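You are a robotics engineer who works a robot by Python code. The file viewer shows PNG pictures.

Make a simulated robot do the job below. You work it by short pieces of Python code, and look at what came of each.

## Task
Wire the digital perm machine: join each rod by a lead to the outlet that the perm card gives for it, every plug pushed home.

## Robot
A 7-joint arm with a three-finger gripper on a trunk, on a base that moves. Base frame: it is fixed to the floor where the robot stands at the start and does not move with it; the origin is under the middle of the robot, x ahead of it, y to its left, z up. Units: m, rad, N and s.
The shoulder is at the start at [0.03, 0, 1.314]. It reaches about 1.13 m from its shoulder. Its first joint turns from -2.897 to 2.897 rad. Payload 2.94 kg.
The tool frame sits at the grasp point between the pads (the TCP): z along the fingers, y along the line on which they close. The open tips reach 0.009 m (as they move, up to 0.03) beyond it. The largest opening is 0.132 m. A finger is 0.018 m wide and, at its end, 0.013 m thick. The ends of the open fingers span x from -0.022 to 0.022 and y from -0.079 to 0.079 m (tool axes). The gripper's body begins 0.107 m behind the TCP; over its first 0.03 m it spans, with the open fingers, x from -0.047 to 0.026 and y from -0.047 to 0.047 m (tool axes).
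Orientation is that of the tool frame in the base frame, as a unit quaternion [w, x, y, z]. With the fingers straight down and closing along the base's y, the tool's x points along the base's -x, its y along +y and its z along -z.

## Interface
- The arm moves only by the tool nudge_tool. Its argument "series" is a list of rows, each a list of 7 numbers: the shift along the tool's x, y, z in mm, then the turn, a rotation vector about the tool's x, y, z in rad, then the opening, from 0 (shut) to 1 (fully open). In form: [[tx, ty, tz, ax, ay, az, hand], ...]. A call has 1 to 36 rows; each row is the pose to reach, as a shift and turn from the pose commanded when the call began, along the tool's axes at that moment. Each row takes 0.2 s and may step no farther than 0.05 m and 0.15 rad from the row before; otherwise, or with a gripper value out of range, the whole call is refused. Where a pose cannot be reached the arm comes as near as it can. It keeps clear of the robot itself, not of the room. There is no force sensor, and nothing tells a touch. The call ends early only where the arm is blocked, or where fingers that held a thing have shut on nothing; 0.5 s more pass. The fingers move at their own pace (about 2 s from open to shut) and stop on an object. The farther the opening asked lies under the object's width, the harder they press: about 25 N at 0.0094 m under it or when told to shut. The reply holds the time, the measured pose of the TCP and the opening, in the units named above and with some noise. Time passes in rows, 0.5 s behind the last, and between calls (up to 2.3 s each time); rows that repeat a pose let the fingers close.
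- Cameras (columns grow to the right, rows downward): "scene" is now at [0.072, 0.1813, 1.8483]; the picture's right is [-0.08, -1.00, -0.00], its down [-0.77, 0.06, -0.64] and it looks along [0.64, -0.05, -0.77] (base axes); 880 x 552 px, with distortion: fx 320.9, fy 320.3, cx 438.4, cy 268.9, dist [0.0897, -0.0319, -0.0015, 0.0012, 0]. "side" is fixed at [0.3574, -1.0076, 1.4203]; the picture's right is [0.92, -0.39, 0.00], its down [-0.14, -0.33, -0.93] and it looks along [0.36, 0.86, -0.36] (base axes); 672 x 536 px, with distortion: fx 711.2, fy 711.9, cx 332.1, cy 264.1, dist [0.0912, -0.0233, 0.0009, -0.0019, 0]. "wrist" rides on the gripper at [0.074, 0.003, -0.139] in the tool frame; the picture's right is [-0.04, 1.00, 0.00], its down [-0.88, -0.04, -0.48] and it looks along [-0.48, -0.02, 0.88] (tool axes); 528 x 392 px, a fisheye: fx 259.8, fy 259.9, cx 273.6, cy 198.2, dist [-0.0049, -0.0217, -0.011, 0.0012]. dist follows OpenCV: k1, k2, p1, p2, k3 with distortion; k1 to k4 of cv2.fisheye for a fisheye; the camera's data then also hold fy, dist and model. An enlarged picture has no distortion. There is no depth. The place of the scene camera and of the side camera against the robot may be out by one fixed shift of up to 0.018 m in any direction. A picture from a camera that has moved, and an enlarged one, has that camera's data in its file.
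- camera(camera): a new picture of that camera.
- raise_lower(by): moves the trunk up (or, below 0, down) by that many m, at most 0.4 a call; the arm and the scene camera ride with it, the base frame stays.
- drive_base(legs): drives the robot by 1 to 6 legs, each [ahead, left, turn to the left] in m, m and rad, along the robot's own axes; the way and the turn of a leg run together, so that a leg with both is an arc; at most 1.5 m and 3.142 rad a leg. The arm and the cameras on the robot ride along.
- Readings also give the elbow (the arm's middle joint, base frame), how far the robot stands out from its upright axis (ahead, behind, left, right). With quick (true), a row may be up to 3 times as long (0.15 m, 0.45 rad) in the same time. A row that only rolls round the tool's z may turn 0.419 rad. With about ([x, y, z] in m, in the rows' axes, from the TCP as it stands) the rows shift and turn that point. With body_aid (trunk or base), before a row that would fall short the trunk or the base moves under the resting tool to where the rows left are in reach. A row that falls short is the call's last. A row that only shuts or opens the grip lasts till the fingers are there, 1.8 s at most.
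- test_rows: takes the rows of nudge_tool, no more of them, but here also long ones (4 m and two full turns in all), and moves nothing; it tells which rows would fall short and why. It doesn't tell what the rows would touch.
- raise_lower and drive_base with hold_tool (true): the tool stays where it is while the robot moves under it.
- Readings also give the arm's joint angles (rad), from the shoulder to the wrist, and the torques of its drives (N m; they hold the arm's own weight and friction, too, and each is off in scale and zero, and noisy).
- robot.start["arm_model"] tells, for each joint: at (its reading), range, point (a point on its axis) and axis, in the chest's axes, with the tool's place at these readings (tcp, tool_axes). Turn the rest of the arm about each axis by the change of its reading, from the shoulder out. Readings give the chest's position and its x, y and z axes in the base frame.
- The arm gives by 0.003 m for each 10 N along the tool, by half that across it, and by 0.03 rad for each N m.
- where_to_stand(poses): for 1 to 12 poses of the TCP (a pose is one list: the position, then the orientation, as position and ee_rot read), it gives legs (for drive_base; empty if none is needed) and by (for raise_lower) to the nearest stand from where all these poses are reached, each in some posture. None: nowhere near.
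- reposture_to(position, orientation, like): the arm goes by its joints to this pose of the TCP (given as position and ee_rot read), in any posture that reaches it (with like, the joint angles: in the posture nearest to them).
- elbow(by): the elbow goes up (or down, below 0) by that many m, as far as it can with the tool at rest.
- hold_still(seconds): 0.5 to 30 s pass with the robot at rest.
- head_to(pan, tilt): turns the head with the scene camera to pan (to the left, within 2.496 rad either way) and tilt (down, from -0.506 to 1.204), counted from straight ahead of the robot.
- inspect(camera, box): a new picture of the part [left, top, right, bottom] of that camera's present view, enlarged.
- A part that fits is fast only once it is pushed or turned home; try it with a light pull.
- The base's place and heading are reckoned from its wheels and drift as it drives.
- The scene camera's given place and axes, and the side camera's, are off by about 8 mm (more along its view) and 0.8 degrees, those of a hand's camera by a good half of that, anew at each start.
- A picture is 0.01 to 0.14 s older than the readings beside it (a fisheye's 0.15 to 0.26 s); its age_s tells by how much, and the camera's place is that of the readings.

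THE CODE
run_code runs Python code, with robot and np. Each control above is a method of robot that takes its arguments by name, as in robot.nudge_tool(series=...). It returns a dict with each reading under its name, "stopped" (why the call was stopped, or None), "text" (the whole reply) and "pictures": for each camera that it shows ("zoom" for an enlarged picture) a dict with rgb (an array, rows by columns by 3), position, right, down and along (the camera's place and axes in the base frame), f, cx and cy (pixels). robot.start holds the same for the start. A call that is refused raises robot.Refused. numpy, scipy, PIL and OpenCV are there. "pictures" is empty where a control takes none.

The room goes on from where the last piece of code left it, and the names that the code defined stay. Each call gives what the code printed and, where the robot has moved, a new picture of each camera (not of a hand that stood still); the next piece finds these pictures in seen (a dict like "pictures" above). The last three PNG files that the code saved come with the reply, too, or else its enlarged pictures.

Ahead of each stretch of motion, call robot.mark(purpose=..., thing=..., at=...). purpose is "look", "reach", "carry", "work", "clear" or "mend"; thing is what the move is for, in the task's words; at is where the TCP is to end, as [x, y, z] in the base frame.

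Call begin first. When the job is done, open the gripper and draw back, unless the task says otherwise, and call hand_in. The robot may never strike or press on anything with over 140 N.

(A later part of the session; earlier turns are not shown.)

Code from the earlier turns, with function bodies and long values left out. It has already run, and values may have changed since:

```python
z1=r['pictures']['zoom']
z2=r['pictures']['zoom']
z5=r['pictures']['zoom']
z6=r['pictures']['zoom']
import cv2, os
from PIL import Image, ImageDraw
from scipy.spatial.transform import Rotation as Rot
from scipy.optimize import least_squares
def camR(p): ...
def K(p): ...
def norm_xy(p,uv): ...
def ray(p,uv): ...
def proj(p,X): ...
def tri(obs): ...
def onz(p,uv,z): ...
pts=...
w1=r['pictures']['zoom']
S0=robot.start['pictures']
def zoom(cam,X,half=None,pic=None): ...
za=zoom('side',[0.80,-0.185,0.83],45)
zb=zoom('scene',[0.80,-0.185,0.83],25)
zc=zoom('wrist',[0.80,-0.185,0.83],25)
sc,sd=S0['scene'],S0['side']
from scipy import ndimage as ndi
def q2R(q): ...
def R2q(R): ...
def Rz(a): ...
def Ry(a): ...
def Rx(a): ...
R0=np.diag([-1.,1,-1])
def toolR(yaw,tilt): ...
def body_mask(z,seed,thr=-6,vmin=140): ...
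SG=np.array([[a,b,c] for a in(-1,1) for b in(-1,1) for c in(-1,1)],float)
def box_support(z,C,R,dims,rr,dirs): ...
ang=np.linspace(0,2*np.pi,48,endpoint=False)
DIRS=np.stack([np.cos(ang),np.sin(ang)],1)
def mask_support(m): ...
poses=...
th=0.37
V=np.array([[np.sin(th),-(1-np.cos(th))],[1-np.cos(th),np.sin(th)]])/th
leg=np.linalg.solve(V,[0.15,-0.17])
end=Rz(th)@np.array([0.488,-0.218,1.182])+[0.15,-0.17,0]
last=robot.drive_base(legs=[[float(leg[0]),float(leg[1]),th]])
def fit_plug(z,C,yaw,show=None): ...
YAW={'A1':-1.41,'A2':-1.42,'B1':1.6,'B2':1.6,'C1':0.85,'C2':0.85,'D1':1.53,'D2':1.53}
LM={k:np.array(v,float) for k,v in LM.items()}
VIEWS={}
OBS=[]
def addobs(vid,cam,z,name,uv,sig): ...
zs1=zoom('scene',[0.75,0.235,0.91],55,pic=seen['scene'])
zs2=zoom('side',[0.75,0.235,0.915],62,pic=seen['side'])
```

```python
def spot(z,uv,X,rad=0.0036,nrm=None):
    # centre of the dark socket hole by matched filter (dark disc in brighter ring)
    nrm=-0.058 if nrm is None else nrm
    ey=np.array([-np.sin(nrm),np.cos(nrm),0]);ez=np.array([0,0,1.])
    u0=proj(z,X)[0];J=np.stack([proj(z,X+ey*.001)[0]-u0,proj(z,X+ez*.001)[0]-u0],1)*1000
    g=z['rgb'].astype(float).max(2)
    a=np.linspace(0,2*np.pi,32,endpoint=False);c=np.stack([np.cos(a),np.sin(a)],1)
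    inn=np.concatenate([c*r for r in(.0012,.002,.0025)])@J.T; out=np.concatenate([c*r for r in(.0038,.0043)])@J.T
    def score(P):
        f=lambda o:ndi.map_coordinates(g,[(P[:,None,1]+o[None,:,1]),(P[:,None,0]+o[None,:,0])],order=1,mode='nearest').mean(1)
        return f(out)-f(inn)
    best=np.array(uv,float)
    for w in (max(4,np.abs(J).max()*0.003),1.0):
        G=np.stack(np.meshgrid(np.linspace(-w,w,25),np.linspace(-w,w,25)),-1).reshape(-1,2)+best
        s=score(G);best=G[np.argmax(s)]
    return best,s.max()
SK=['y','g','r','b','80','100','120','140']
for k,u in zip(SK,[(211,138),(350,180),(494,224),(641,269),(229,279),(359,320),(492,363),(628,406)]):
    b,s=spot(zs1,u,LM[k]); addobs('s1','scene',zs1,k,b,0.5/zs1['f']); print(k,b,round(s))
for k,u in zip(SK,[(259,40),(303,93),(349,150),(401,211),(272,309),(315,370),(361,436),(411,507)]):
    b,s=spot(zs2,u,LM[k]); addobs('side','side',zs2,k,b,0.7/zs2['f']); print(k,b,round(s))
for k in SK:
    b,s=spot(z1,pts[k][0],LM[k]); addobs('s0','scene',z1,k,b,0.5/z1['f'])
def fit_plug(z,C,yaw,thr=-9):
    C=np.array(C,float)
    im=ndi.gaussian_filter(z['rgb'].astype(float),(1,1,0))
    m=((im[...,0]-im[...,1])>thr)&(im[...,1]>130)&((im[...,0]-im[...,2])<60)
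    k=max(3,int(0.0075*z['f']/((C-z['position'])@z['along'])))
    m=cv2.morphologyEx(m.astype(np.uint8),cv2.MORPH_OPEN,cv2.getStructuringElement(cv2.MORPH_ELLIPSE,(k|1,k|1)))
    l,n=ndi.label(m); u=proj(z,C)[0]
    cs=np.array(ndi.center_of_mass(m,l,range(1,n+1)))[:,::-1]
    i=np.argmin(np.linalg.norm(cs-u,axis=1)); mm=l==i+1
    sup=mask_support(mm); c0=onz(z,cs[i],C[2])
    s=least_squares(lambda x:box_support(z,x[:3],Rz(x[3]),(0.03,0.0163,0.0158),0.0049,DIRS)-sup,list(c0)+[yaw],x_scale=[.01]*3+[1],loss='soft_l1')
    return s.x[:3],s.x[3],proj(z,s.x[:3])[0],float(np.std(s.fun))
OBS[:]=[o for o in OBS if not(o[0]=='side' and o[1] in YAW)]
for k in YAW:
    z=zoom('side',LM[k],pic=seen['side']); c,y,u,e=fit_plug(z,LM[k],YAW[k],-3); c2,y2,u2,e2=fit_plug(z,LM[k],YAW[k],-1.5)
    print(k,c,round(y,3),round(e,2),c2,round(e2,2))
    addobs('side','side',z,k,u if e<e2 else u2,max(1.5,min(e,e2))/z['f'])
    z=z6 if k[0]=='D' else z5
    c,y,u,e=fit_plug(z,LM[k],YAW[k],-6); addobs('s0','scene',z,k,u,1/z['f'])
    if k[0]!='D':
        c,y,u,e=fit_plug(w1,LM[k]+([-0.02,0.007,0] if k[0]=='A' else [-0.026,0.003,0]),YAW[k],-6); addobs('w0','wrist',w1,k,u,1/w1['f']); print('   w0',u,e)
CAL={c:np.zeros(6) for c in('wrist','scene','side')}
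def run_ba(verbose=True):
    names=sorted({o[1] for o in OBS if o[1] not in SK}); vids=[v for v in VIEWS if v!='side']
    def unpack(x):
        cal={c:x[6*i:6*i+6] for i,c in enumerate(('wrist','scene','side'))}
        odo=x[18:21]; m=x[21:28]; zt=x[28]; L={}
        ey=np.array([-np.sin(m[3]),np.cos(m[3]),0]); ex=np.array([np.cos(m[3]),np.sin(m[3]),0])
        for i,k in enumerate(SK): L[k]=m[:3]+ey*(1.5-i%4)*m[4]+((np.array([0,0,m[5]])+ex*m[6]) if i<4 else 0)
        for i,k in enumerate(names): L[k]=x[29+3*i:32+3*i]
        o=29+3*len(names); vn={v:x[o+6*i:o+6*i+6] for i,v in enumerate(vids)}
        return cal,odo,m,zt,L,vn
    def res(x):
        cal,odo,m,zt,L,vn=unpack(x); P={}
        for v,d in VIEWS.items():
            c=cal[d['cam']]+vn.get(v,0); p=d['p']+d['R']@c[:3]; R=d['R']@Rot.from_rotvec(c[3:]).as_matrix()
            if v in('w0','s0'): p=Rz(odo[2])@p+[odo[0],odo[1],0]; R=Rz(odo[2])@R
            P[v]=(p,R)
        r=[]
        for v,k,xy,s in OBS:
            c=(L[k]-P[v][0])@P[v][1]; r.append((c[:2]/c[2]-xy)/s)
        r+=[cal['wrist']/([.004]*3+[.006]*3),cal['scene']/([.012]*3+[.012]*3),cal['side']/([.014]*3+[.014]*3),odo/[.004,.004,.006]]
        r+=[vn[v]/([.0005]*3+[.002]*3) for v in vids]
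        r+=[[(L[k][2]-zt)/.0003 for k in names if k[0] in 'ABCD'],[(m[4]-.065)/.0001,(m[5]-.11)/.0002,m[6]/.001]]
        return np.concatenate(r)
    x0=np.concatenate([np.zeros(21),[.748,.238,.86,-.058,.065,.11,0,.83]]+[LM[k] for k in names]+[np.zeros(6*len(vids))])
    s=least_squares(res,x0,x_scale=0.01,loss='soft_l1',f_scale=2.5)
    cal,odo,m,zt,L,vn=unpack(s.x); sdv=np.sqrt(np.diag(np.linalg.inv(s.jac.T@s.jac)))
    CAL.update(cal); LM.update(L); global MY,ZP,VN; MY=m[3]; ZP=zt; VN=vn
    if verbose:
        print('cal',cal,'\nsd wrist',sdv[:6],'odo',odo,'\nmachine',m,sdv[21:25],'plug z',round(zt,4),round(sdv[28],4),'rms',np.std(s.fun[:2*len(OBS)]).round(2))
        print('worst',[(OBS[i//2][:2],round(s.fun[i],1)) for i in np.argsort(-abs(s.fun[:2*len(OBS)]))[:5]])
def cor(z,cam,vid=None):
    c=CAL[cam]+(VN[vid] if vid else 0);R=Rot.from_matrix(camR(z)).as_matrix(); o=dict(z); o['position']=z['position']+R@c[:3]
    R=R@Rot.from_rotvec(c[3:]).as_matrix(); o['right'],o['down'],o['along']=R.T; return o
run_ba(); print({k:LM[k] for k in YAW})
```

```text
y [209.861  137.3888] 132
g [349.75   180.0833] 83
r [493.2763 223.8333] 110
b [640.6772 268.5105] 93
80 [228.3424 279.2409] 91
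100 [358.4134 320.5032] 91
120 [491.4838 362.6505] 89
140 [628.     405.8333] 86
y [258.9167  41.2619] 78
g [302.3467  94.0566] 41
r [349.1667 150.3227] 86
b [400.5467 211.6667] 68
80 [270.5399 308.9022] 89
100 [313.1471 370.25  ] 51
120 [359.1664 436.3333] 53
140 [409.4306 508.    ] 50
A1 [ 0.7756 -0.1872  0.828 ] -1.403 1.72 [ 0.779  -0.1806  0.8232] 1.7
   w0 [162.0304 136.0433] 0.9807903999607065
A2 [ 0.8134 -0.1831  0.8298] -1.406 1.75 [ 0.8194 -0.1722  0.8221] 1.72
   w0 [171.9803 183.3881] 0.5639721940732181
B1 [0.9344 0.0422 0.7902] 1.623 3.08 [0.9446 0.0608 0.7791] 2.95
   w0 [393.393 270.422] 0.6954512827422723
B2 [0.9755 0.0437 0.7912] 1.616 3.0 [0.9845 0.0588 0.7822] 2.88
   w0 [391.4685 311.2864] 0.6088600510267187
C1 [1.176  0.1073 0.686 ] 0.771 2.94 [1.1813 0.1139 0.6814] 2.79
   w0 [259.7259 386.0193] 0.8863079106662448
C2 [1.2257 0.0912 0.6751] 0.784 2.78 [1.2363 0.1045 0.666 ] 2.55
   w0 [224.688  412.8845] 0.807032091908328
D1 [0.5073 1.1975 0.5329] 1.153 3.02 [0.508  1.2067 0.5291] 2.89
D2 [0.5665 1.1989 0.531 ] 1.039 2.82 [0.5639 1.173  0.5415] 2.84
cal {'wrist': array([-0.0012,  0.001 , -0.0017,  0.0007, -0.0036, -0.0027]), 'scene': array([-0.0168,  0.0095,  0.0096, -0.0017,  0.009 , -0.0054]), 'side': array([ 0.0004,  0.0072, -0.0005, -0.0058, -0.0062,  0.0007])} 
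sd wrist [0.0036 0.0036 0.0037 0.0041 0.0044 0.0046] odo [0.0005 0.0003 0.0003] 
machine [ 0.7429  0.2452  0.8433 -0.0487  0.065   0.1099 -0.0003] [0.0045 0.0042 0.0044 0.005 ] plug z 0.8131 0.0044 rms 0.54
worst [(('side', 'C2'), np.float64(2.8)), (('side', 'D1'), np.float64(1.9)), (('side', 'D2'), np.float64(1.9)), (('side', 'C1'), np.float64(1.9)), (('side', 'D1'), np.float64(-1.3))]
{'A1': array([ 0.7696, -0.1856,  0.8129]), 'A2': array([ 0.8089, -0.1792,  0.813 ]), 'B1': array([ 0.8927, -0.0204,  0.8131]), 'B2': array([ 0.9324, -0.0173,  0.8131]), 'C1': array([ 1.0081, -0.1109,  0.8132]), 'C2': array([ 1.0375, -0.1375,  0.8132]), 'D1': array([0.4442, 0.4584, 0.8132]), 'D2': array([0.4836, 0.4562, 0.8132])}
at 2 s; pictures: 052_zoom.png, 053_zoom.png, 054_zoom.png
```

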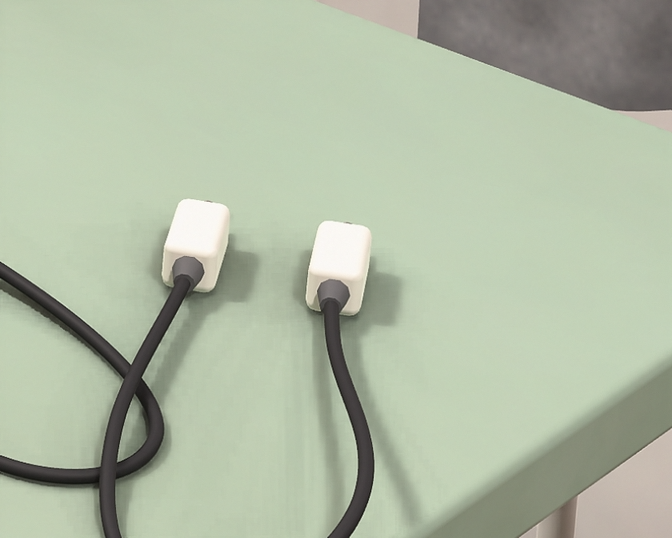

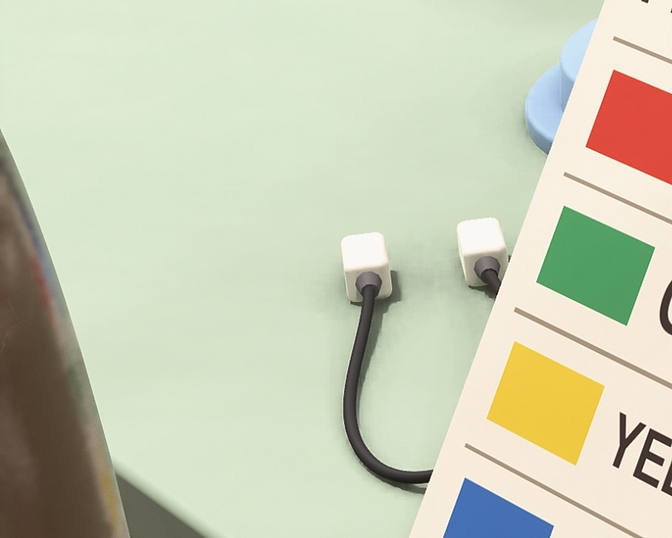

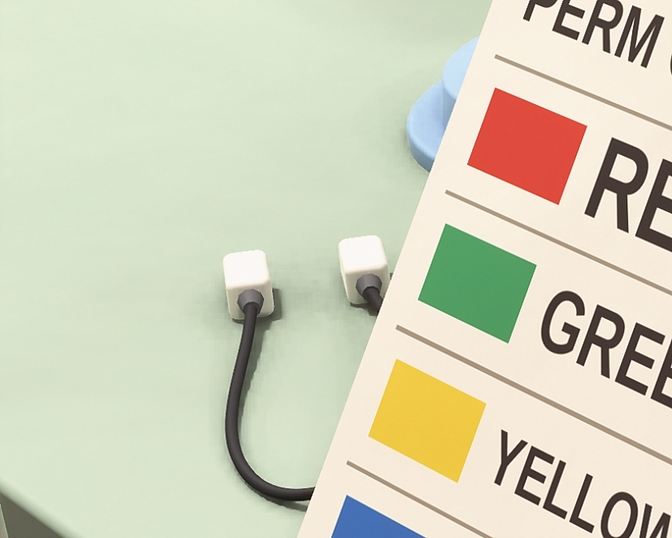

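```python
from scipy.spatial.transform import Slerp
def pose(): return np.array(last['position'],float),q2R(last['ee_rot'])
HAND=1.0
def plan(wps,hand=None,step=0.045,rstep=0.14,blend=0.04,hand_at=(0,0.5),start=None,ease=0.5):
    p0,R0_=pose() if start is None else start
    P=[p0]+[np.array(w[0],float) for w in wps]; Rs=[R0_]
    for w in wps: Rs.append(Rs[-1] if w[1] is None else w[1])
    RR=Rot.from_matrix(np.array(Rs))
    seg=[max(np.linalg.norm(P[i+1]-P[i]),(RR[i].inv()*RR[i+1]).magnitude()*step/rstep,1e-4) for i in range(len(P)-1)]
    s=np.concatenate([[0],np.cumsum(seg)]); N=1500; t=np.linspace(0,s[-1],N)
    pp=np.stack([np.interp(t,s,np.array(P)[:,i]) for i in range(3)],1); qq=Slerp(s,RR)(t).as_quat()
    for i in range(1,N):
        if qq[i]@qq[i-1]<0: qq[i]*=-1
    k=int(min(blend,0.9*seg[0],0.9*seg[-1])/s[-1]*N)
    if len(seg)>1 and k>0:
        sm=lambda a:ndi.uniform_filter1d(np.pad(a,((k,k),(0,0)),mode='reflect',reflect_type='odd'),2*k+1,axis=0)[k:-k]
        pp=sm(pp);qq=sm(qq)
    Q=Rot.from_quat(qq)
    c=np.concatenate([[0],np.cumsum(np.maximum(np.linalg.norm(np.diff(pp,axis=0),axis=1)/step,(Q[:-1].inv()*Q[1:]).magnitude()/rstep)+1e-9)])
    for n in range(1,80):
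        i=np.arange(n); v=np.minimum(1,np.minimum((i+1)*ease,(n-i)*ease*0.7))
        if v.sum()>=c[-1]: break
    idx=np.clip(np.searchsorted(c,np.cumsum(v)/v.sum()*c[-1]),0,N-1); idx[-1]=N-1
    h1=HAND if hand is None else hand; rows=[]
    for j,i in enumerate(idx):
        f=np.clip(((j+1)/n-hand_at[0])/(hand_at[1]-hand_at[0]),0,1)
        rows.append([float(v) for v in list(R0_.T@(pp[i]-p0)*1000)+list(Rot.from_matrix(R0_.T@Q[i].as_matrix()).as_rotvec())+[HAND+(h1-HAND)*f]])
    return rows
def run(rows):
    global last,HAND
    last=robot.nudge_tool(series=rows); HAND=rows[-1][6]
    print(len(rows),'rows; t',last['time_s'],'pos',last['position'],'ypr',Rot.from_matrix(pose()[1]@R0.T).as_euler('ZYX'),'w',last['gripper_width'],'stopped',last['stopped'],'\n  q',last['joint angles'],'tau',last['joint torques'])
    return last
def go(wps,**k): return run(plan(wps,**k))
def mark(p,t,at): robot.mark(purpose=p,thing=t,at=[float(v) for v in at])
TILT=0.12; TIP=0.029
def grasp_pose(C,yaw,tilt=None,back=0.009,down=0.0035):
    R=toolR(yaw,TILT if tilt is None else tilt); d=np.array([np.cos(yaw),np.sin(yaw),0])
    return np.array(C)-d*back-[0,0,down]-R[:,2]*TIP,R
pg,Rg=grasp_pose(LM['A2'],-1.405)
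pre=pg+[0,0,0.05]
rows=plan([(pre,Rg)],hand=0.028/0.132,hand_at=(0,0.6))
print(robot.test_rows(series=rows)['text'])
mark('reach','plug of the lead for the blue rod',pg)
run(rows); print(pre)
W=last['pictures']
wa=zoom('wrist',(LM['A2']+LM['A1'])/2+[0,0,0.015],80,pic=W['wrist'])
sa=zoom('side',pre+[0,0,0.04],130,pic=W['side'])
sb=zoom('side',pre+[0,0,-0.03],56,pic=W['side'])
```

```text
every row is in reach
15 rows; t 6.4 pos [0.8042, -0.1667, 0.891] ypr [-1.4021 -0.1137  0.0017] w 0.0274 stopped None 
  q [0.342, 0.731, 0.56, 1.344, -0.237, 0.497, 1.649] tau [1.08, -47.84, -30.58, -6.17, -0.21, -0.27, -0.15]
[ 0.8068 -0.1669  0.8883]
Traceback (most recent call last):
  File "code9", line 48, in <module>
    wa=zoom('wrist',(LM['A2']+LM['A1'])/2+[0,0,0.015],80,pic=W['wrist'])
                                                             ~^^^^^^^^^
KeyError: 'wrist'
at 6 s; pictures: scene, wrist, side
```

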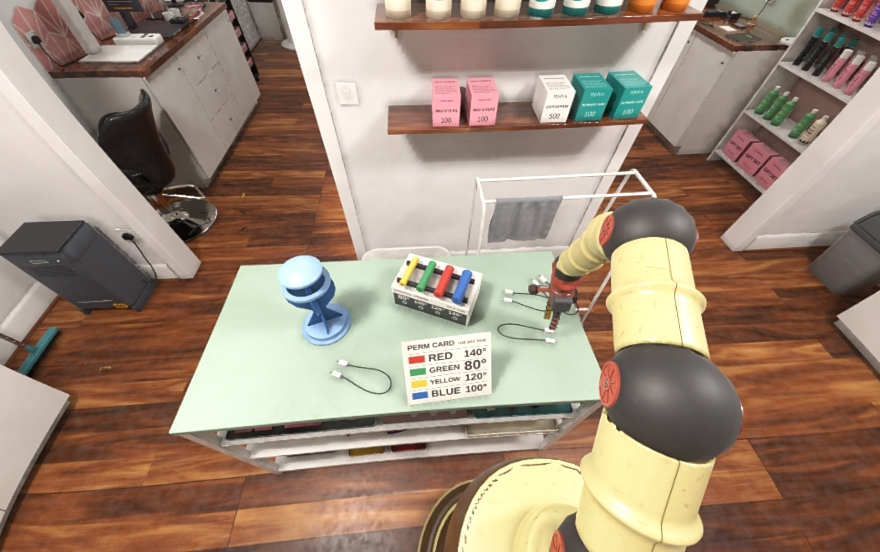

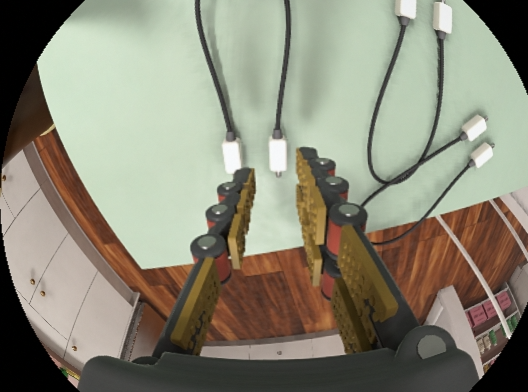

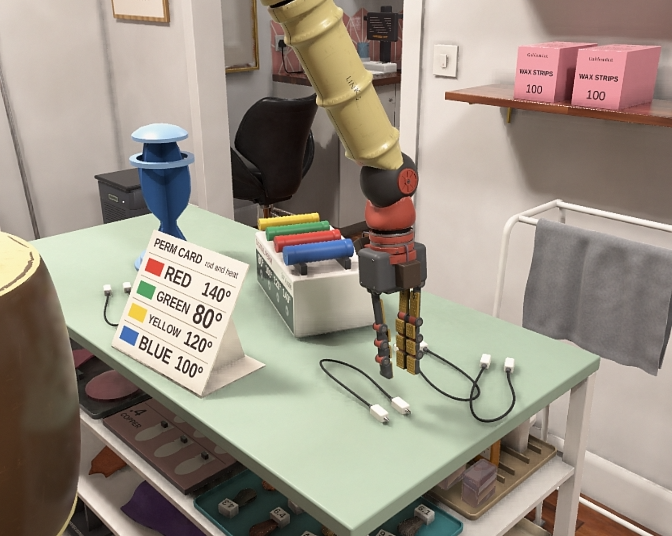

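```python
print(seen['wrist']['position'],seen['wrist']['along'])
p,R=pose(); print('cam in tool',R.T@(seen['wrist']['position']-p)); print(R.T@camR(seen['wrist']))
print(R0.T@(S0['wrist']['position']-robot.start['position']), q2R(robot.start['ee_rot']).T@(S0['wrist']['position']-robot.start['position']));print(q2R(robot.start['ee_rot']).T@camR(S0['wrist']))
YAW.update(A1=-1.4,A2=-1.405,B1=1.655,B2=1.655,C1=0.86,C2=0.86)
for k in ['A1','A2','C1','C2']:
    z=zoom('wrist',LM[k],pic=seen['wrist']); c,y,u,e=fit_plug(cor(z,'wrist'),LM[k],YAW[k],-6); print(k,c,onz(cor(z,'wrist'),u,ZP),y,e,z['f'])
    addobs('w2','wrist',z,k,u,1.5/z['f'])
run_ba(); print({k:LM[k] for k in YAW})
wa=zoom('wrist',LM['A2']+[0,0,0.03],80,pic=seen['wrist'])
sa=zoom('scene',pre+[0,0,0.0],45,pic=seen['scene'])
sb=zoom('side',pre+[0,0,-0.03],70,pic=seen['side'])
```

```text
[ 0.7927 -0.0779  1.0205] [ 0.0764 -0.5679 -0.8196]
cam in tool [ 0.0742  0.0038 -0.1388]
[[-0.0453 -0.8783 -0.4759]
 [ 0.9991 -0.0397 -0.0215]
 [-0.     -0.4765  0.8793]]
[ 0.075   0.0031 -0.1392] [ 0.0753  0.0031 -0.139 ]
[[-0.0423 -0.8786 -0.4757]
 [ 0.9991 -0.0376 -0.0194]
 [-0.0009 -0.4761  0.8794]]
A1 [ 0.7662 -0.1878  0.8022] [ 0.7675 -0.1824  0.8131] -1.4027441534642366 3.5152481951315955 1462.2
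A2 [ 0.8088 -0.1782  0.8093] [ 0.8084 -0.1764  0.8131] -1.3998831775474514 1.116945179979338 1501.6
C1 [ 1.0072 -0.1061  0.8152] [ 1.0094 -0.1064  0.8131] 0.8593740357737427 1.4566502067737799 551.0
C2 [ 1.0342 -0.1322  0.8171] [ 1.039  -0.1332  0.8131] 0.8668581073601027 1.2520216822194012 562.4
cal {'wrist': array([ 0.0001,  0.0011, -0.0009, -0.0032, -0.0008, -0.0019]), 'scene': array([-0.0191,  0.0067,  0.0087, -0.0016,  0.0086, -0.0058]), 'side': array([ 0.0005,  0.0033,  0.0021, -0.0059, -0.0068,  0.0004])} 
sd wrist [0.0015 0.0022 0.0032 0.0024 0.0038 0.0043] odo [-0.      0.0006  0.001 ] 
machine [ 0.7435  0.2485  0.8462 -0.048   0.065   0.1099 -0.0003] [0.0024 0.0012 0.0038 0.0048] plug z 0.816 0.0038 rms 0.6
worst [(('side', 'C2'), np.float64(2.8)), (('side', 'D1'), np.float64(1.9)), (('side', 'D2'), np.float64(1.9)), (('side', 'C1'), np.float64(1.9)), (('side', 'D1'), np.float64(-1.3))]
{'A1': array([ 0.7702, -0.182 ,  0.8158]), 'A2': array([ 0.81  , -0.1758,  0.8159]), 'B1': array([ 0.8935, -0.017 ,  0.8159]), 'B2': array([ 0.9332, -0.0139,  0.8159]), 'C1': array([ 1.0088, -0.1072,  0.816 ]), 'C2': array([ 1.0382, -0.1337,  0.8161]), 'D1': array([0.4447, 0.4613, 0.816 ]), 'D2': array([0.4841, 0.4591, 0.816 ])}
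at 6 s; pictures: 062_zoom.png, 063_zoom.png, 064_zoom.png
```

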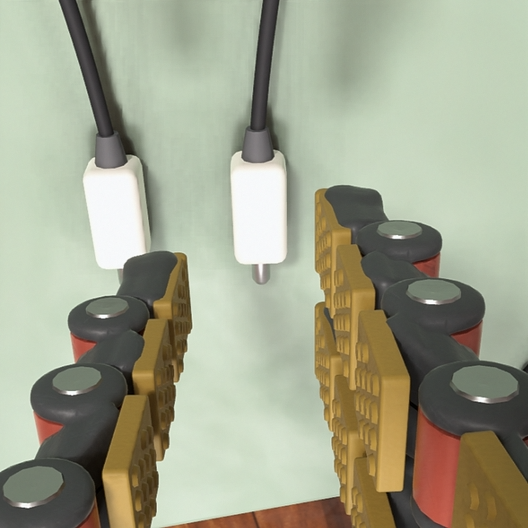

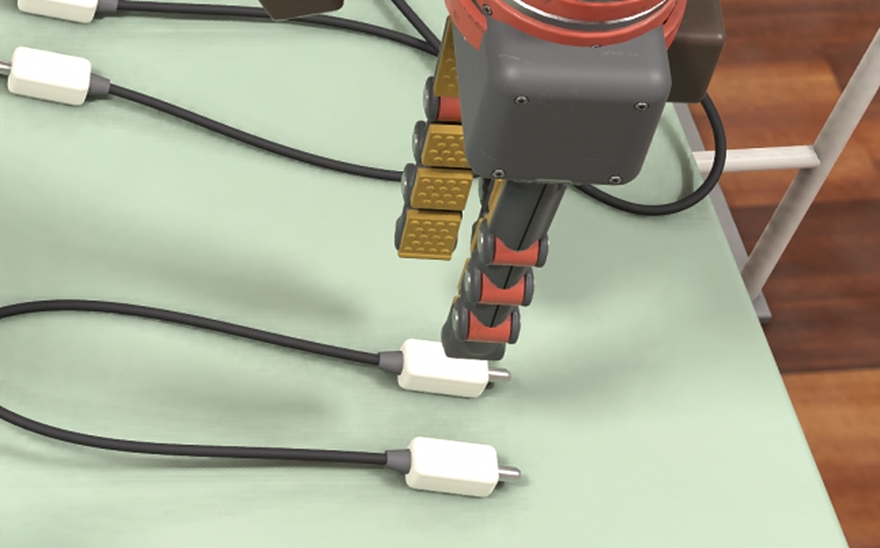

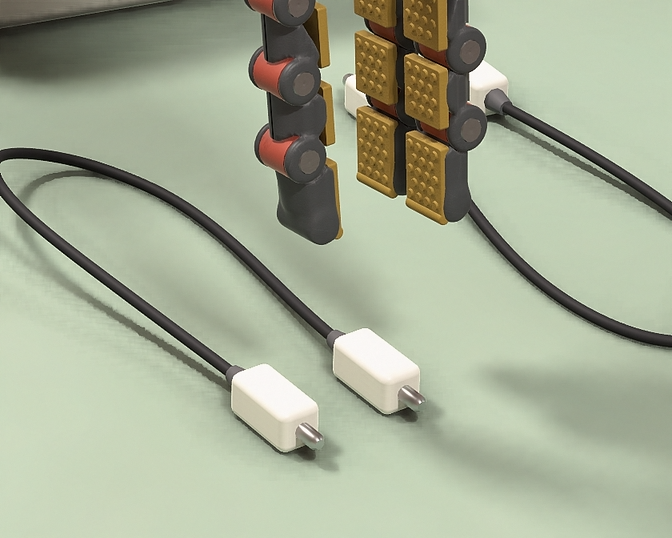

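```python
OBS[:]=[o for o in OBS if not((o[0]=='side' and o[1] in('C1','C2','D1','D2')) or (o[0]=='w2' and o[1]=='A1'))]
addobs('w2','wrist',wa,'f1',(316,190),1.5/wa['f']); addobs('s2','scene',sa,'f1',(398.5,257.5),1.5/sa['f']); addobs('side','side',sb,'f1',(357,180),1.5/sb['f'])
addobs('s2','scene',sa,'f2',(452,259),1.5/sa['f']); addobs('side','side',sb,'f2',(391.5,198),1.5/sb['f'])
addobs('w2','wrist',wa,'A2p',(261,282),2/wa['f']); addobs('s2','scene',sa,'A2p',(510.5,375.5),1.5/sa['f']); addobs('side','side',sb,'A2p',(420,403),1.5/sb['f'])
for k in ['A1','B1','D1','D2']:
    z=zoom('scene',LM[k]+[0,0,.015],pic=seen['scene']); c,y,u,e=fit_plug(cor(z,'scene'),LM[k],YAW[k],-6); addobs('s2','scene',z,k,u,1/z['f']); print(k,y,e)
z=zoom('scene',[0.75,0.235,0.91],55,pic=seen['scene'])
for k in SK:
    b,s=spot(z,proj(cor(z,'scene'),LM[k])[0],LM[k]); addobs('s2','scene',z,k,b,0.5/z['f']); print(k,round(s),end=' ')
run_ba()
for k in('f1','f2','A2','A2p'): print(k,LM[k],'tool',R.T@(LM[k]-p))
def on_tool_plane(z,cam,uv,axis,val,vid=None):
    o,d=ray(cor(z,cam,vid),uv); p,R=pose(); o=R.T@(o-p); d=R.T@d; return o+d*(val-o[axis])/d[axis]
print('thumb tip',on_tool_plane(wa,'wrist',(187,253),0,0.009),'finger tip',on_tool_plane(wa,'wrist',(316,190),0,0.022))
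for u in [(357,180),(391.5,198),(406,206),(443,226)]: print(on_tool_plane(sb,'side',u,1,0.0137))
```

```text
A1 -1.3954393037234434 1.0406531049242056
B1 1.691599072139917 0.5756519435680291
D1 1.5366957362073326 0.7963407665718378
D2 1.5509310386470239 0.8788685798428787
y 132 g 85 r 111 b 92 80 91 100 92 120 92 140 89 Traceback (most recent call last):
  File "code11", line 11, in <module>
    run_ba()
    ~~~~~~^^
  File "code8", line 70, in run_ba
    x0=np.concatenate([np.zeros(21),[.748,.238,.86,-.058,.065,.11,0,.83]]+[LM[k] for k in names]+[np.zeros(6*len(vids))])
                                                                           ~~^^^
KeyError: 'A2p'
at 6 s; pictures: 067_zoom.png, 068_zoom.png, 069_zoom.png
```

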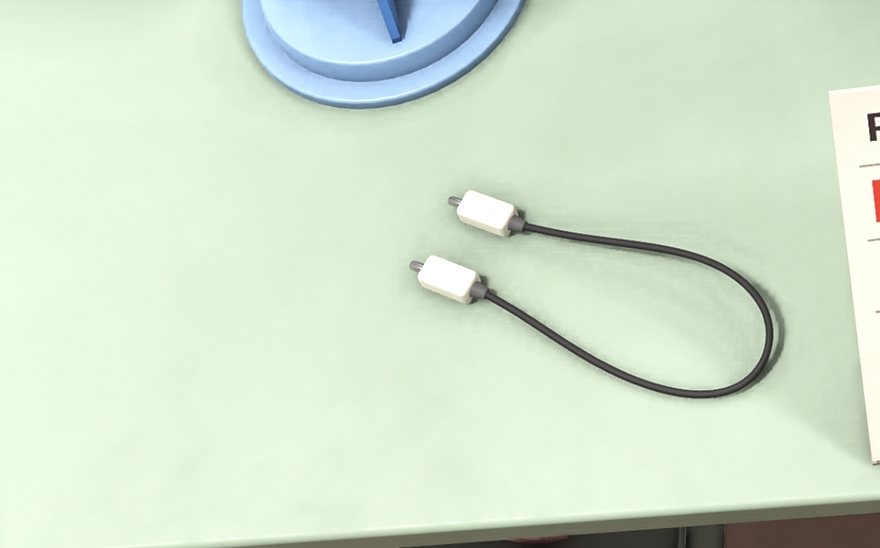

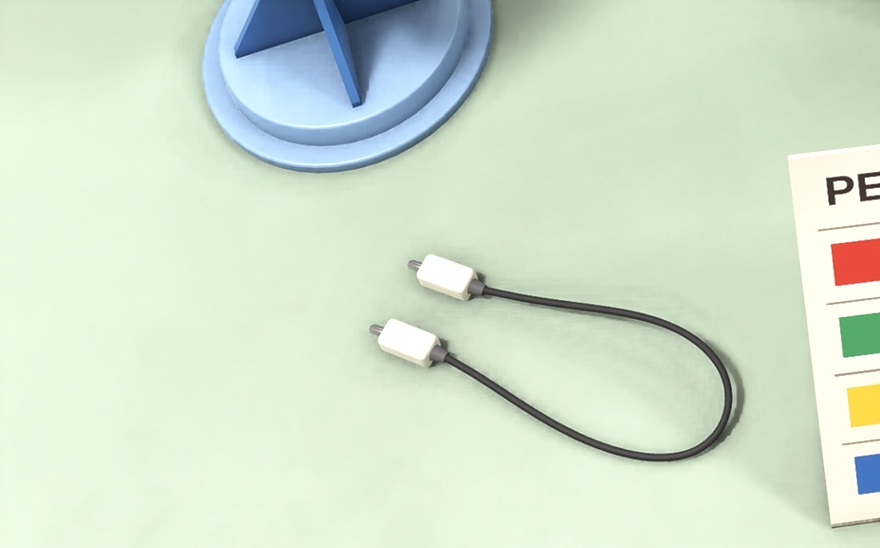

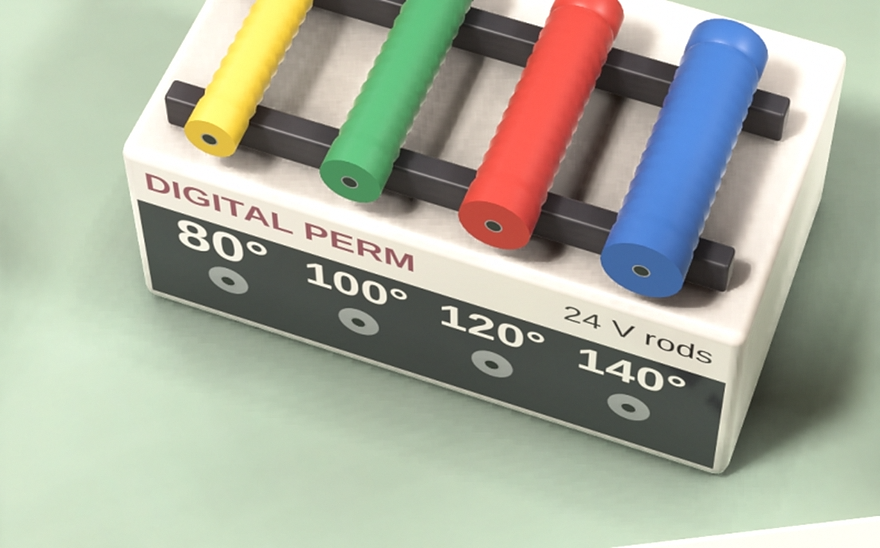

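```python
LM['A2p']=LM['A2']+[0.004,-0.023,0]; LM['f1']=p+R@[.022,.014,.029]; LM['f2']=p+R@[.004,.014,.029]
run_ba()
for k in('f1','f2','A2','A2p'): print(k,LM[k],'tool',R.T@(LM[k]-p))
def on_tool_plane(z,cam,uv,axis,val,vid=None):
    o,d=ray(cor(z,cam,vid),uv); p,R=pose(); o=R.T@(o-p); d=R.T@d; return o+d*(val-o[axis])/d[axis]
print('thumb tip',on_tool_plane(wa,'wrist',(187,253),0,0.009),'finger tip',on_tool_plane(wa,'wrist',(316,190),0,0.022))
for u in [(357,180),(391.5,198),(406,206),(443,226)]: print(on_tool_plane(sb,'side',u,1,0.0137))
```

```text
cal {'wrist': array([-0.    ,  0.002 , -0.0007, -0.0011, -0.0023, -0.0033]), 'scene': array([-0.0175,  0.0077,  0.0095, -0.0012,  0.0081, -0.0067]), 'side': array([-0.0006,  0.0055, -0.0003, -0.0045, -0.0065, -0.0028])} 
sd wrist [0.0014 0.0022 0.0032 0.0024 0.0038 0.0043] odo [-0.0003  0.0003  0.0014] 
machine [ 0.7425  0.2475  0.8459 -0.0467  0.065   0.1099 -0.0005] [0.0025 0.0012 0.0039 0.0048] plug z 0.8151 0.0039 rms 0.34
worst [(('w2', 'A2'), np.float64(-1.1)), (('w2', 'A2p'), np.float64(1.1)), (('w1', 'A2'), np.float64(-1.0)), (('s2', 'A2p'), np.float64(-0.9)), (('s2', 'D2'), np.float64(0.8))]
f1 [ 0.8168 -0.1461  0.8662] tool [0.0209 0.0158 0.0226]
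f2 [ 0.8201 -0.1642  0.8687] tool [0.0023 0.016  0.0222]
A2 [ 0.8097 -0.1765  0.8152] tool [-0.0019  0.0036  0.0765]
A2p [ 0.8137 -0.1998  0.8151] tool [-0.0253  0.0036  0.0793]
thumb tip [ 0.009 -0.012  0.02 ] finger tip [0.022  0.0156 0.0193]
[0.0176 0.0137 0.0207]
[-0.0007  0.0137  0.0206]
[-0.0082  0.0137  0.0207]
[-0.0271  0.0137  0.0208]
at 6 s; pictures: none, as the robot has not moved
```

```python
FOFF=np.array([-0.0014,0.0019,0.0224])   # middle of the fingertips, tool axes, in the calibrated frame
def grasp_pose(C,yaw,tilt=None,back=0.009,down=0.0033):
    R=toolR(yaw,TILT if tilt is None else tilt); d=np.array([np.cos(yaw),np.sin(yaw),0])
    return np.array(C)-d*back-[0,0,down]-R@FOFF,R
def grasp(pg,Rg,via=[]):
    rows=plan(via+[(pg,Rg)],step=0.025)
    rows.append(rows[-1][:6]+[0.0])
    return run(rows)
pg,Rg=grasp_pose(LM['A2'],-1.40); print(pg)
mark('reach','plug of the lead for the blue rod',pg)
grasp(pg,Rg)
wa=zoom('wrist',LM['A2'])
sa=zoom('scene',LM['A2']+[0,0,0.02],35)
sb=zoom('side',LM['A2']+[0,0,0.02],50)
```

```text
[ 0.8056 -0.1639  0.8339]
5 rows; t 8.5 pos [0.8064, -0.162, 0.833] ypr [-1.4005 -0.1207 -0.0004] w 0.0153 stopped None 
  q [0.332, 0.843, 0.576, 1.262, -0.276, 0.456, 1.7] tau [0.82, -48.62, -30.83, -6.1, -0.09, -0.12, -0.22]
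at 9 s; pictures: scene, wrist, side, 072_zoom.png, 074_zoom.png, 076_zoom.png
```

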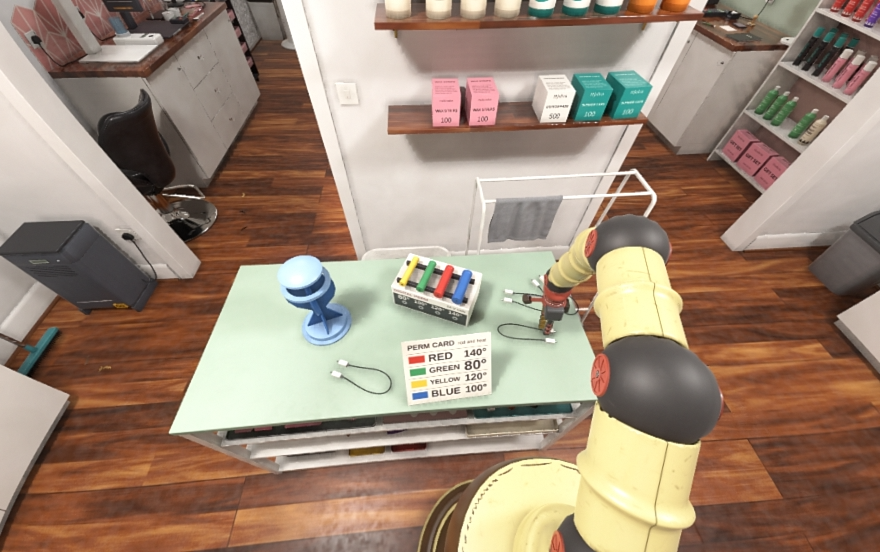

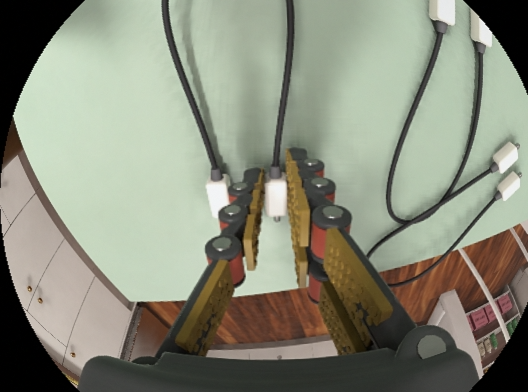

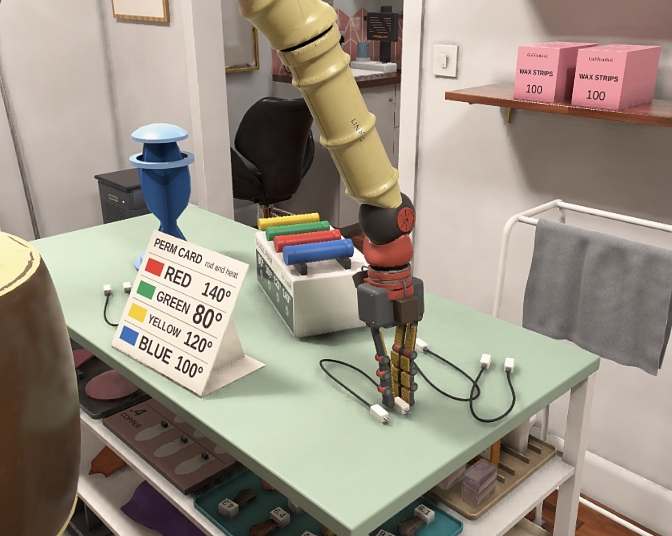

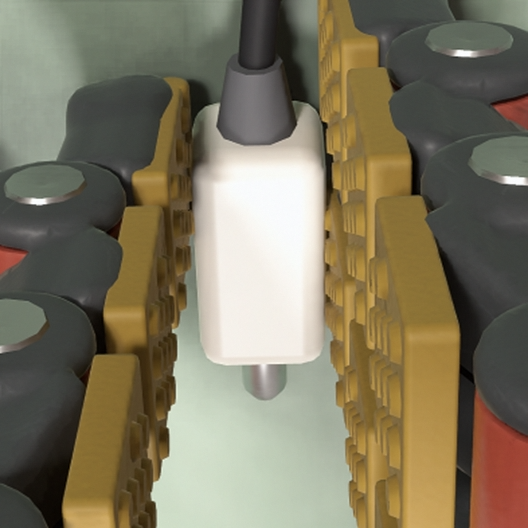

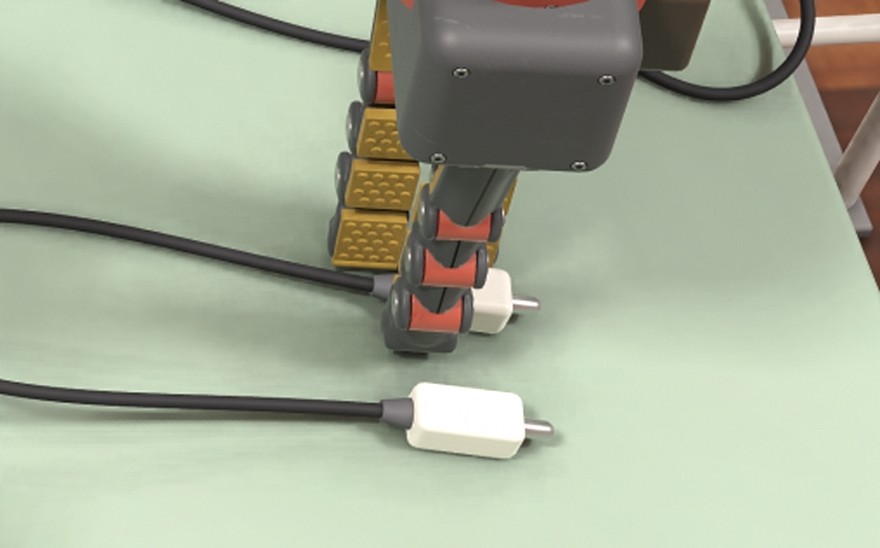

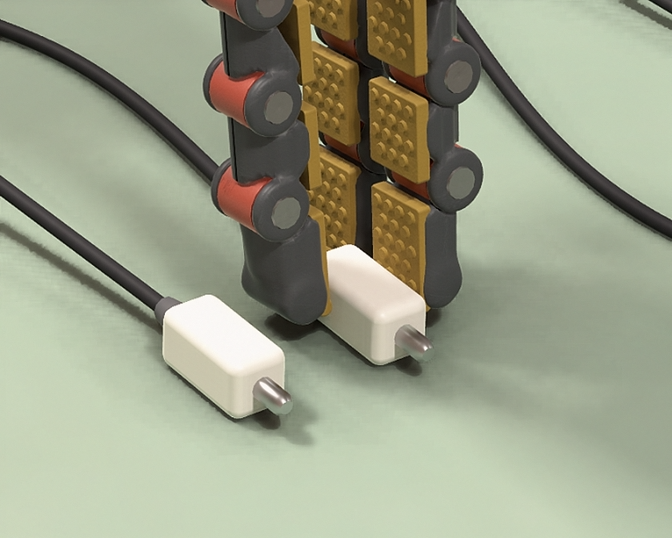

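```python
p,R=pose()
addobs('w3','wrist',wa,'h1',(265,392),3/wa['f']); addobs('s3','scene',sa,'h1',(539,305),1.5/sa['f']); addobs('side','side',sb,'h1',(426,352),1.5/sb['f'])
addobs('s3','scene',sa,'A1p',(553,429),1.5/sa['f']); addobs('side','side',sb,'A1p',(285.5,404.5),1.5/sb['f'])
c,y,u,e=fit_plug(cor(sa,'scene'),LM['A1'],YAW['A1'],-6); addobs('s3','scene',sa,'A1',u,1/sa['f'])
for k in ['C1','C2']:
    z=zoom('wrist',LM[k],20,pic=seen['wrist']); c,y,u,e=fit_plug(cor(z,'wrist'),LM[k],YAW[k],-6); print(k,onz(cor(z,'wrist'),u,ZP),y,e,z['f'])
    addobs('w3','wrist',z,k,u,2/z['f'])
LM['h1']=LM['A2p'].copy(); LM['A1p']=LM['A1']+[0.004,-0.023,0]
run_ba()
PIN=R.T@(LM['h1']-p); print('pin',LM['h1'],LM['A2p'],PIN)
print('card TR',tri([(cor(seen['scene'],'scene'),(491,332)),(cor(sd,'side'),(251,260))]))
print('card TL',tri([(cor(seen['scene'],'scene'),(402,341)),(cor(sd,'side'),(155,230))]))
def ins_pose(k,gap,R=None):
    R=toolR(MY,TILT) if R is None else R
    return LM[k]-gap*np.array([np.cos(MY),np.sin(MY),0])-R@PIN,R
pi,Ri=ins_pose('100',0.012); print(pi)
wps=[(p+[-0.005,0.005,0.05],toolR(-1.3,TILT)),((0.725,-0.01,0.925),toolR(-0.4,TILT)),((0.675,0.10,0.925),Ri),((0.68,0.255,0.905),Ri),(pi,Ri)]
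rows=plan(wps,step=0.04,blend=0.03)
t=robot.test_rows(series=rows)['text']; print(t)
if 'every row' in t:
    mark('carry','lead to the 100° outlet',pi); run(rows)
    wa=zoom('wrist',LM['100']-[0.018,0,0],50)
    wb=zoom('wrist',LM['100']+[0,0,0.04],170)
    sb=zoom('side',LM['100']-[0.02,0,0],50)
```

```text
C1 [ 1.0089 -0.1069  0.8151] 0.8840846981138197 4.18975928465915 952.1
C2 [ 1.0386 -0.1333  0.8151] 0.9109937473317709 3.4736054463705326 1026.1
cal {'wrist': array([ 0.0003,  0.002 , -0.0004, -0.0012, -0.0026, -0.0039]), 'scene': array([-0.0173,  0.0071,  0.0096, -0.0015,  0.0079, -0.0071]), 'side': array([ 0.0002,  0.005 ,  0.0002, -0.0047, -0.0071, -0.0026])} 
sd wrist [0.0014 0.0022 0.0032 0.0023 0.0036 0.0042] odo [-0.0004  0.0004  0.0015] 
machine [ 0.7424  0.2477  0.846  -0.0462  0.065   0.1099 -0.0005] [0.0025 0.0012 0.0038 0.0048] plug z 0.8152 0.0038 rms 0.34
worst [(('w2', 'A2'), np.float64(-1.2)), (('w2', 'A2p'), np.float64(1.1)), (('w1', 'A2'), np.float64(-1.0)), (('s2', 'A2p'), np.float64(-0.9)), (('s2', 'D2'), np.float64(0.8))]
pin [ 0.8134 -0.1997  0.815 ] [ 0.8138 -0.1994  0.8152] [-0.0359  0.0005  0.0225]
card TR (array([0.6345, 0.021 , 1.0067]), [0.0039709440568474474, 0.003970944056847651])
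card TL (array([0.5271, 0.2561, 1.0004]), [0.0014345385005181059, 0.0014345385005181625])
[0.6936 0.282  0.864 ]
every row is in reach
17 rows; t 13.1 pos [0.6952, 0.2799, 0.8619] ypr [-0.052  -0.1181 -0.0009] w 0.0153 stopped None 
  q [-0.361, 0.866, 0.497, 1.23, -0.195, 0.466, 0.967] tau [0.38, -49.86, -31.99, -6.95, -0.16, -0.36, -0.12]
at 13 s; pictures: scene, wrist, side, 083_zoom.png, 085_zoom.png, 087_zoom.png
```

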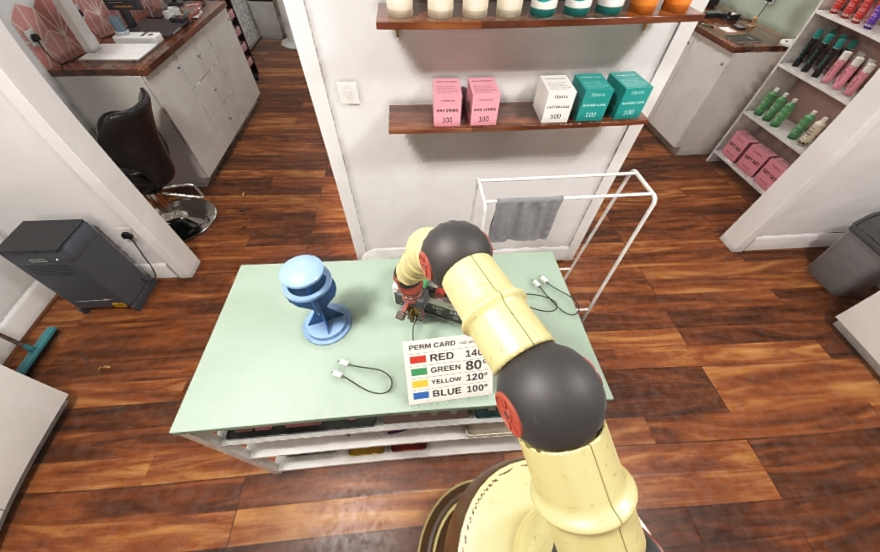

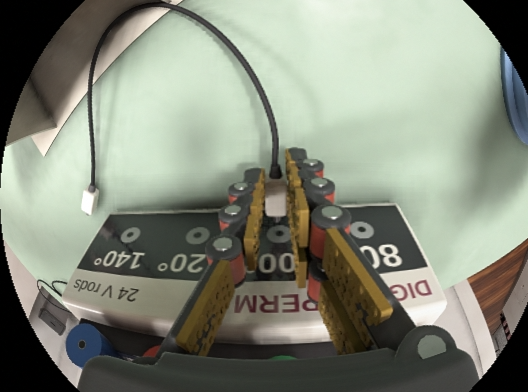

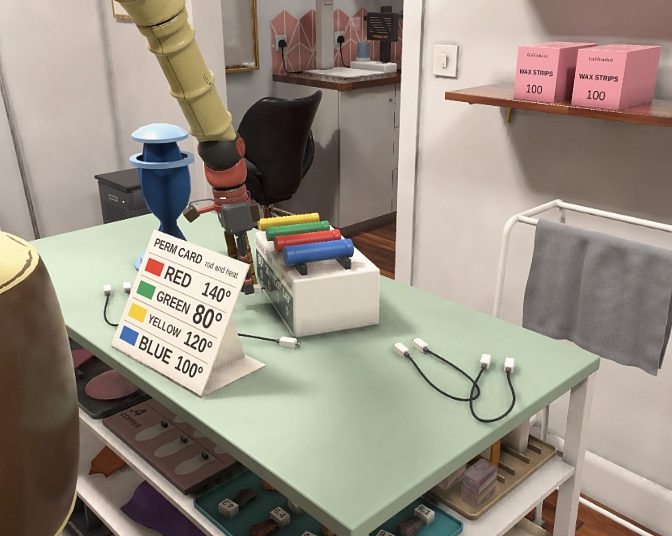

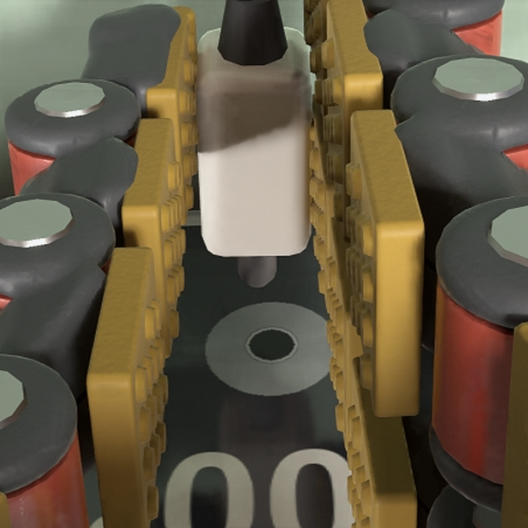

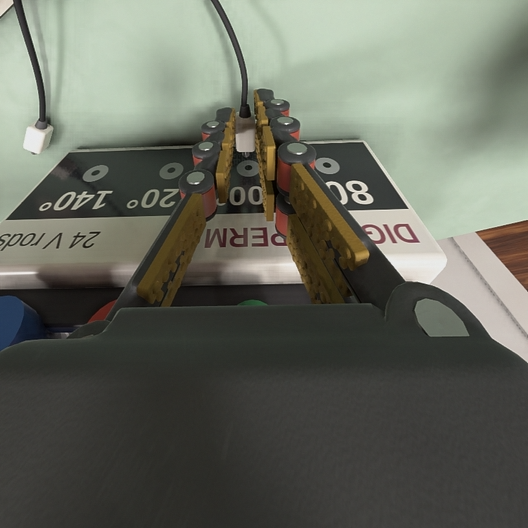

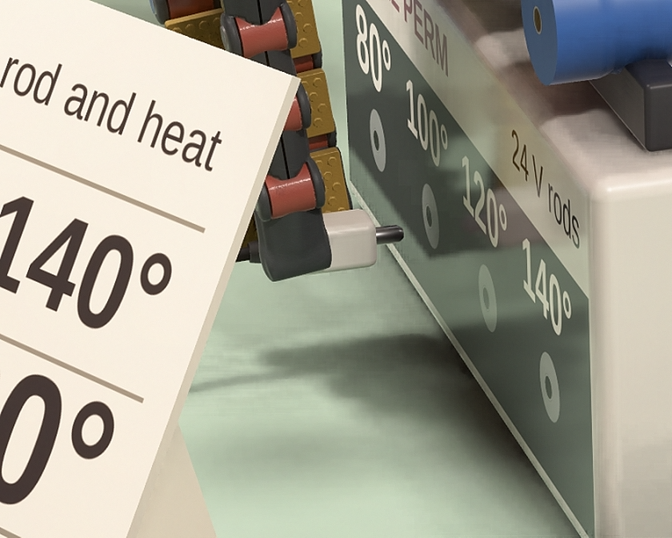

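```python
p,R=pose()
for k in ['80','100','120','140']:
    z=zoom('wrist',LM[k],30,pic=seen['wrist']); b,s=spot(z,proj(cor(z,'wrist'),LM[k])[0],LM[k]); print(k,b,proj(cor(z,'wrist'),LM[k])[0],s)
    addobs('w4','wrist',z,k,b,1.5/z['f'])
addobs('w4','wrist',wa,'h2',(257,281),2.5/wa['f']); addobs('side','side',sb,'h2',(403,233.5),1.5/sb['f']); LM['h2']=p+R@PIN
run_ba()
print('pin in tool',R.T@(LM['h2']-p),PIN)
print('socket - pin (machine axes)',Rz(MY).T@(LM['100']-LM['h2']), proj(cor(sb,'side'),LM['100']))
def show(z,name,items=(),crop=None,scale=1):
    im=Image.fromarray(z['rgb']); o=np.zeros(2)
    if crop: im=im.crop(crop); o=np.array(crop[:2])
    im=im.resize((int(im.width*scale),int(im.height*scale)),Image.BICUBIC); d=ImageDraw.Draw(im)
    for P,col in items:
        u=(proj(z,P)-o+0.5)*scale-0.5
        if len(u)==1: d.ellipse([u[0,0]-2,u[0,1]-2,u[0,0]+2,u[0,1]+2],outline=col)
        else: d.line([tuple(v) for v in u],fill=col)
    if name: im.save(name)
    return im
def plug_items(tip,Rp,col='red'):
    C=tip-Rp[:,0]*0.0235; it=[]; P=C+(SG*[.015,.008,.008])@Rp.T
    for i in range(8):
        for j in range(i):
            if (SG[i]!=SG[j]).sum()==1: it.append((P[[i,j]],col))
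    a=np.linspace(0,2*np.pi,17); c=np.stack([0*a,np.cos(a),np.sin(a)],1)@Rp.T
    it+=[(tip+c*.0017,'cyan'),(C+Rp[:,0]*.015+c*.0028,'cyan'),(C-Rp[:,0]*.015+c*.005,'cyan'),(C-Rp[:,0]*.023+c*.0033,'cyan')]
    return it
it=plug_items(LM['h2'],Rz(-0.052))+[(LM['100'],'yellow')]
show(cor(wa,'wrist','w4'),'a.png',it,(130,0,400,420),2); show(cor(sb,'side'),'b.png',it,(230,160,470,320),4)
```

```text
80 [257.2579 249.5095] [249.6231 236.0627] 93.10280514325723
100 [261.8643 247.4605] [262.031  235.0189] 62.57688568960732
120 [266.8874 236.3179] [277.2955 228.0119] 63.60951776248888
140 [277.0702 234.3977] [291.8681 228.3173] 82.14998795606225
cal {'wrist': array([-0.0004,  0.0022,  0.0003, -0.0005, -0.0007, -0.0051]), 'scene': array([-0.0164,  0.0038,  0.0093, -0.0041,  0.0072, -0.0064]), 'side': array([ 0.0007,  0.0032, -0.0016, -0.0054, -0.0076, -0.0002])} 
sd wrist [0.0007 0.0021 0.0032 0.0023 0.0023 0.0023] odo [-0.0004  0.0004  0.0012] 
machine [ 0.7418  0.2475  0.8474 -0.0467  0.065   0.1099 -0.0002] [0.001  0.0008 0.0037 0.0024] plug z 0.8158 0.0037 rms 0.38
worst [(('w2', 'A2'), np.float64(-1.3)), (('w2', 'A2p'), np.float64(1.2)), (('w1', 'A2'), np.float64(-1.2)), (('s2', 'A2p'), np.float64(-1.1)), (('s0', 'D2'), np.float64(-0.9))]
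pin in tool [-0.0368  0.0007  0.0229] [-0.0359  0.0005  0.0225]
socket - pin (machine axes) [0.0088 0.0018 0.004 ] [[428.7052 216.0133]]
at 13 s; pictures: a.png, b.png
```

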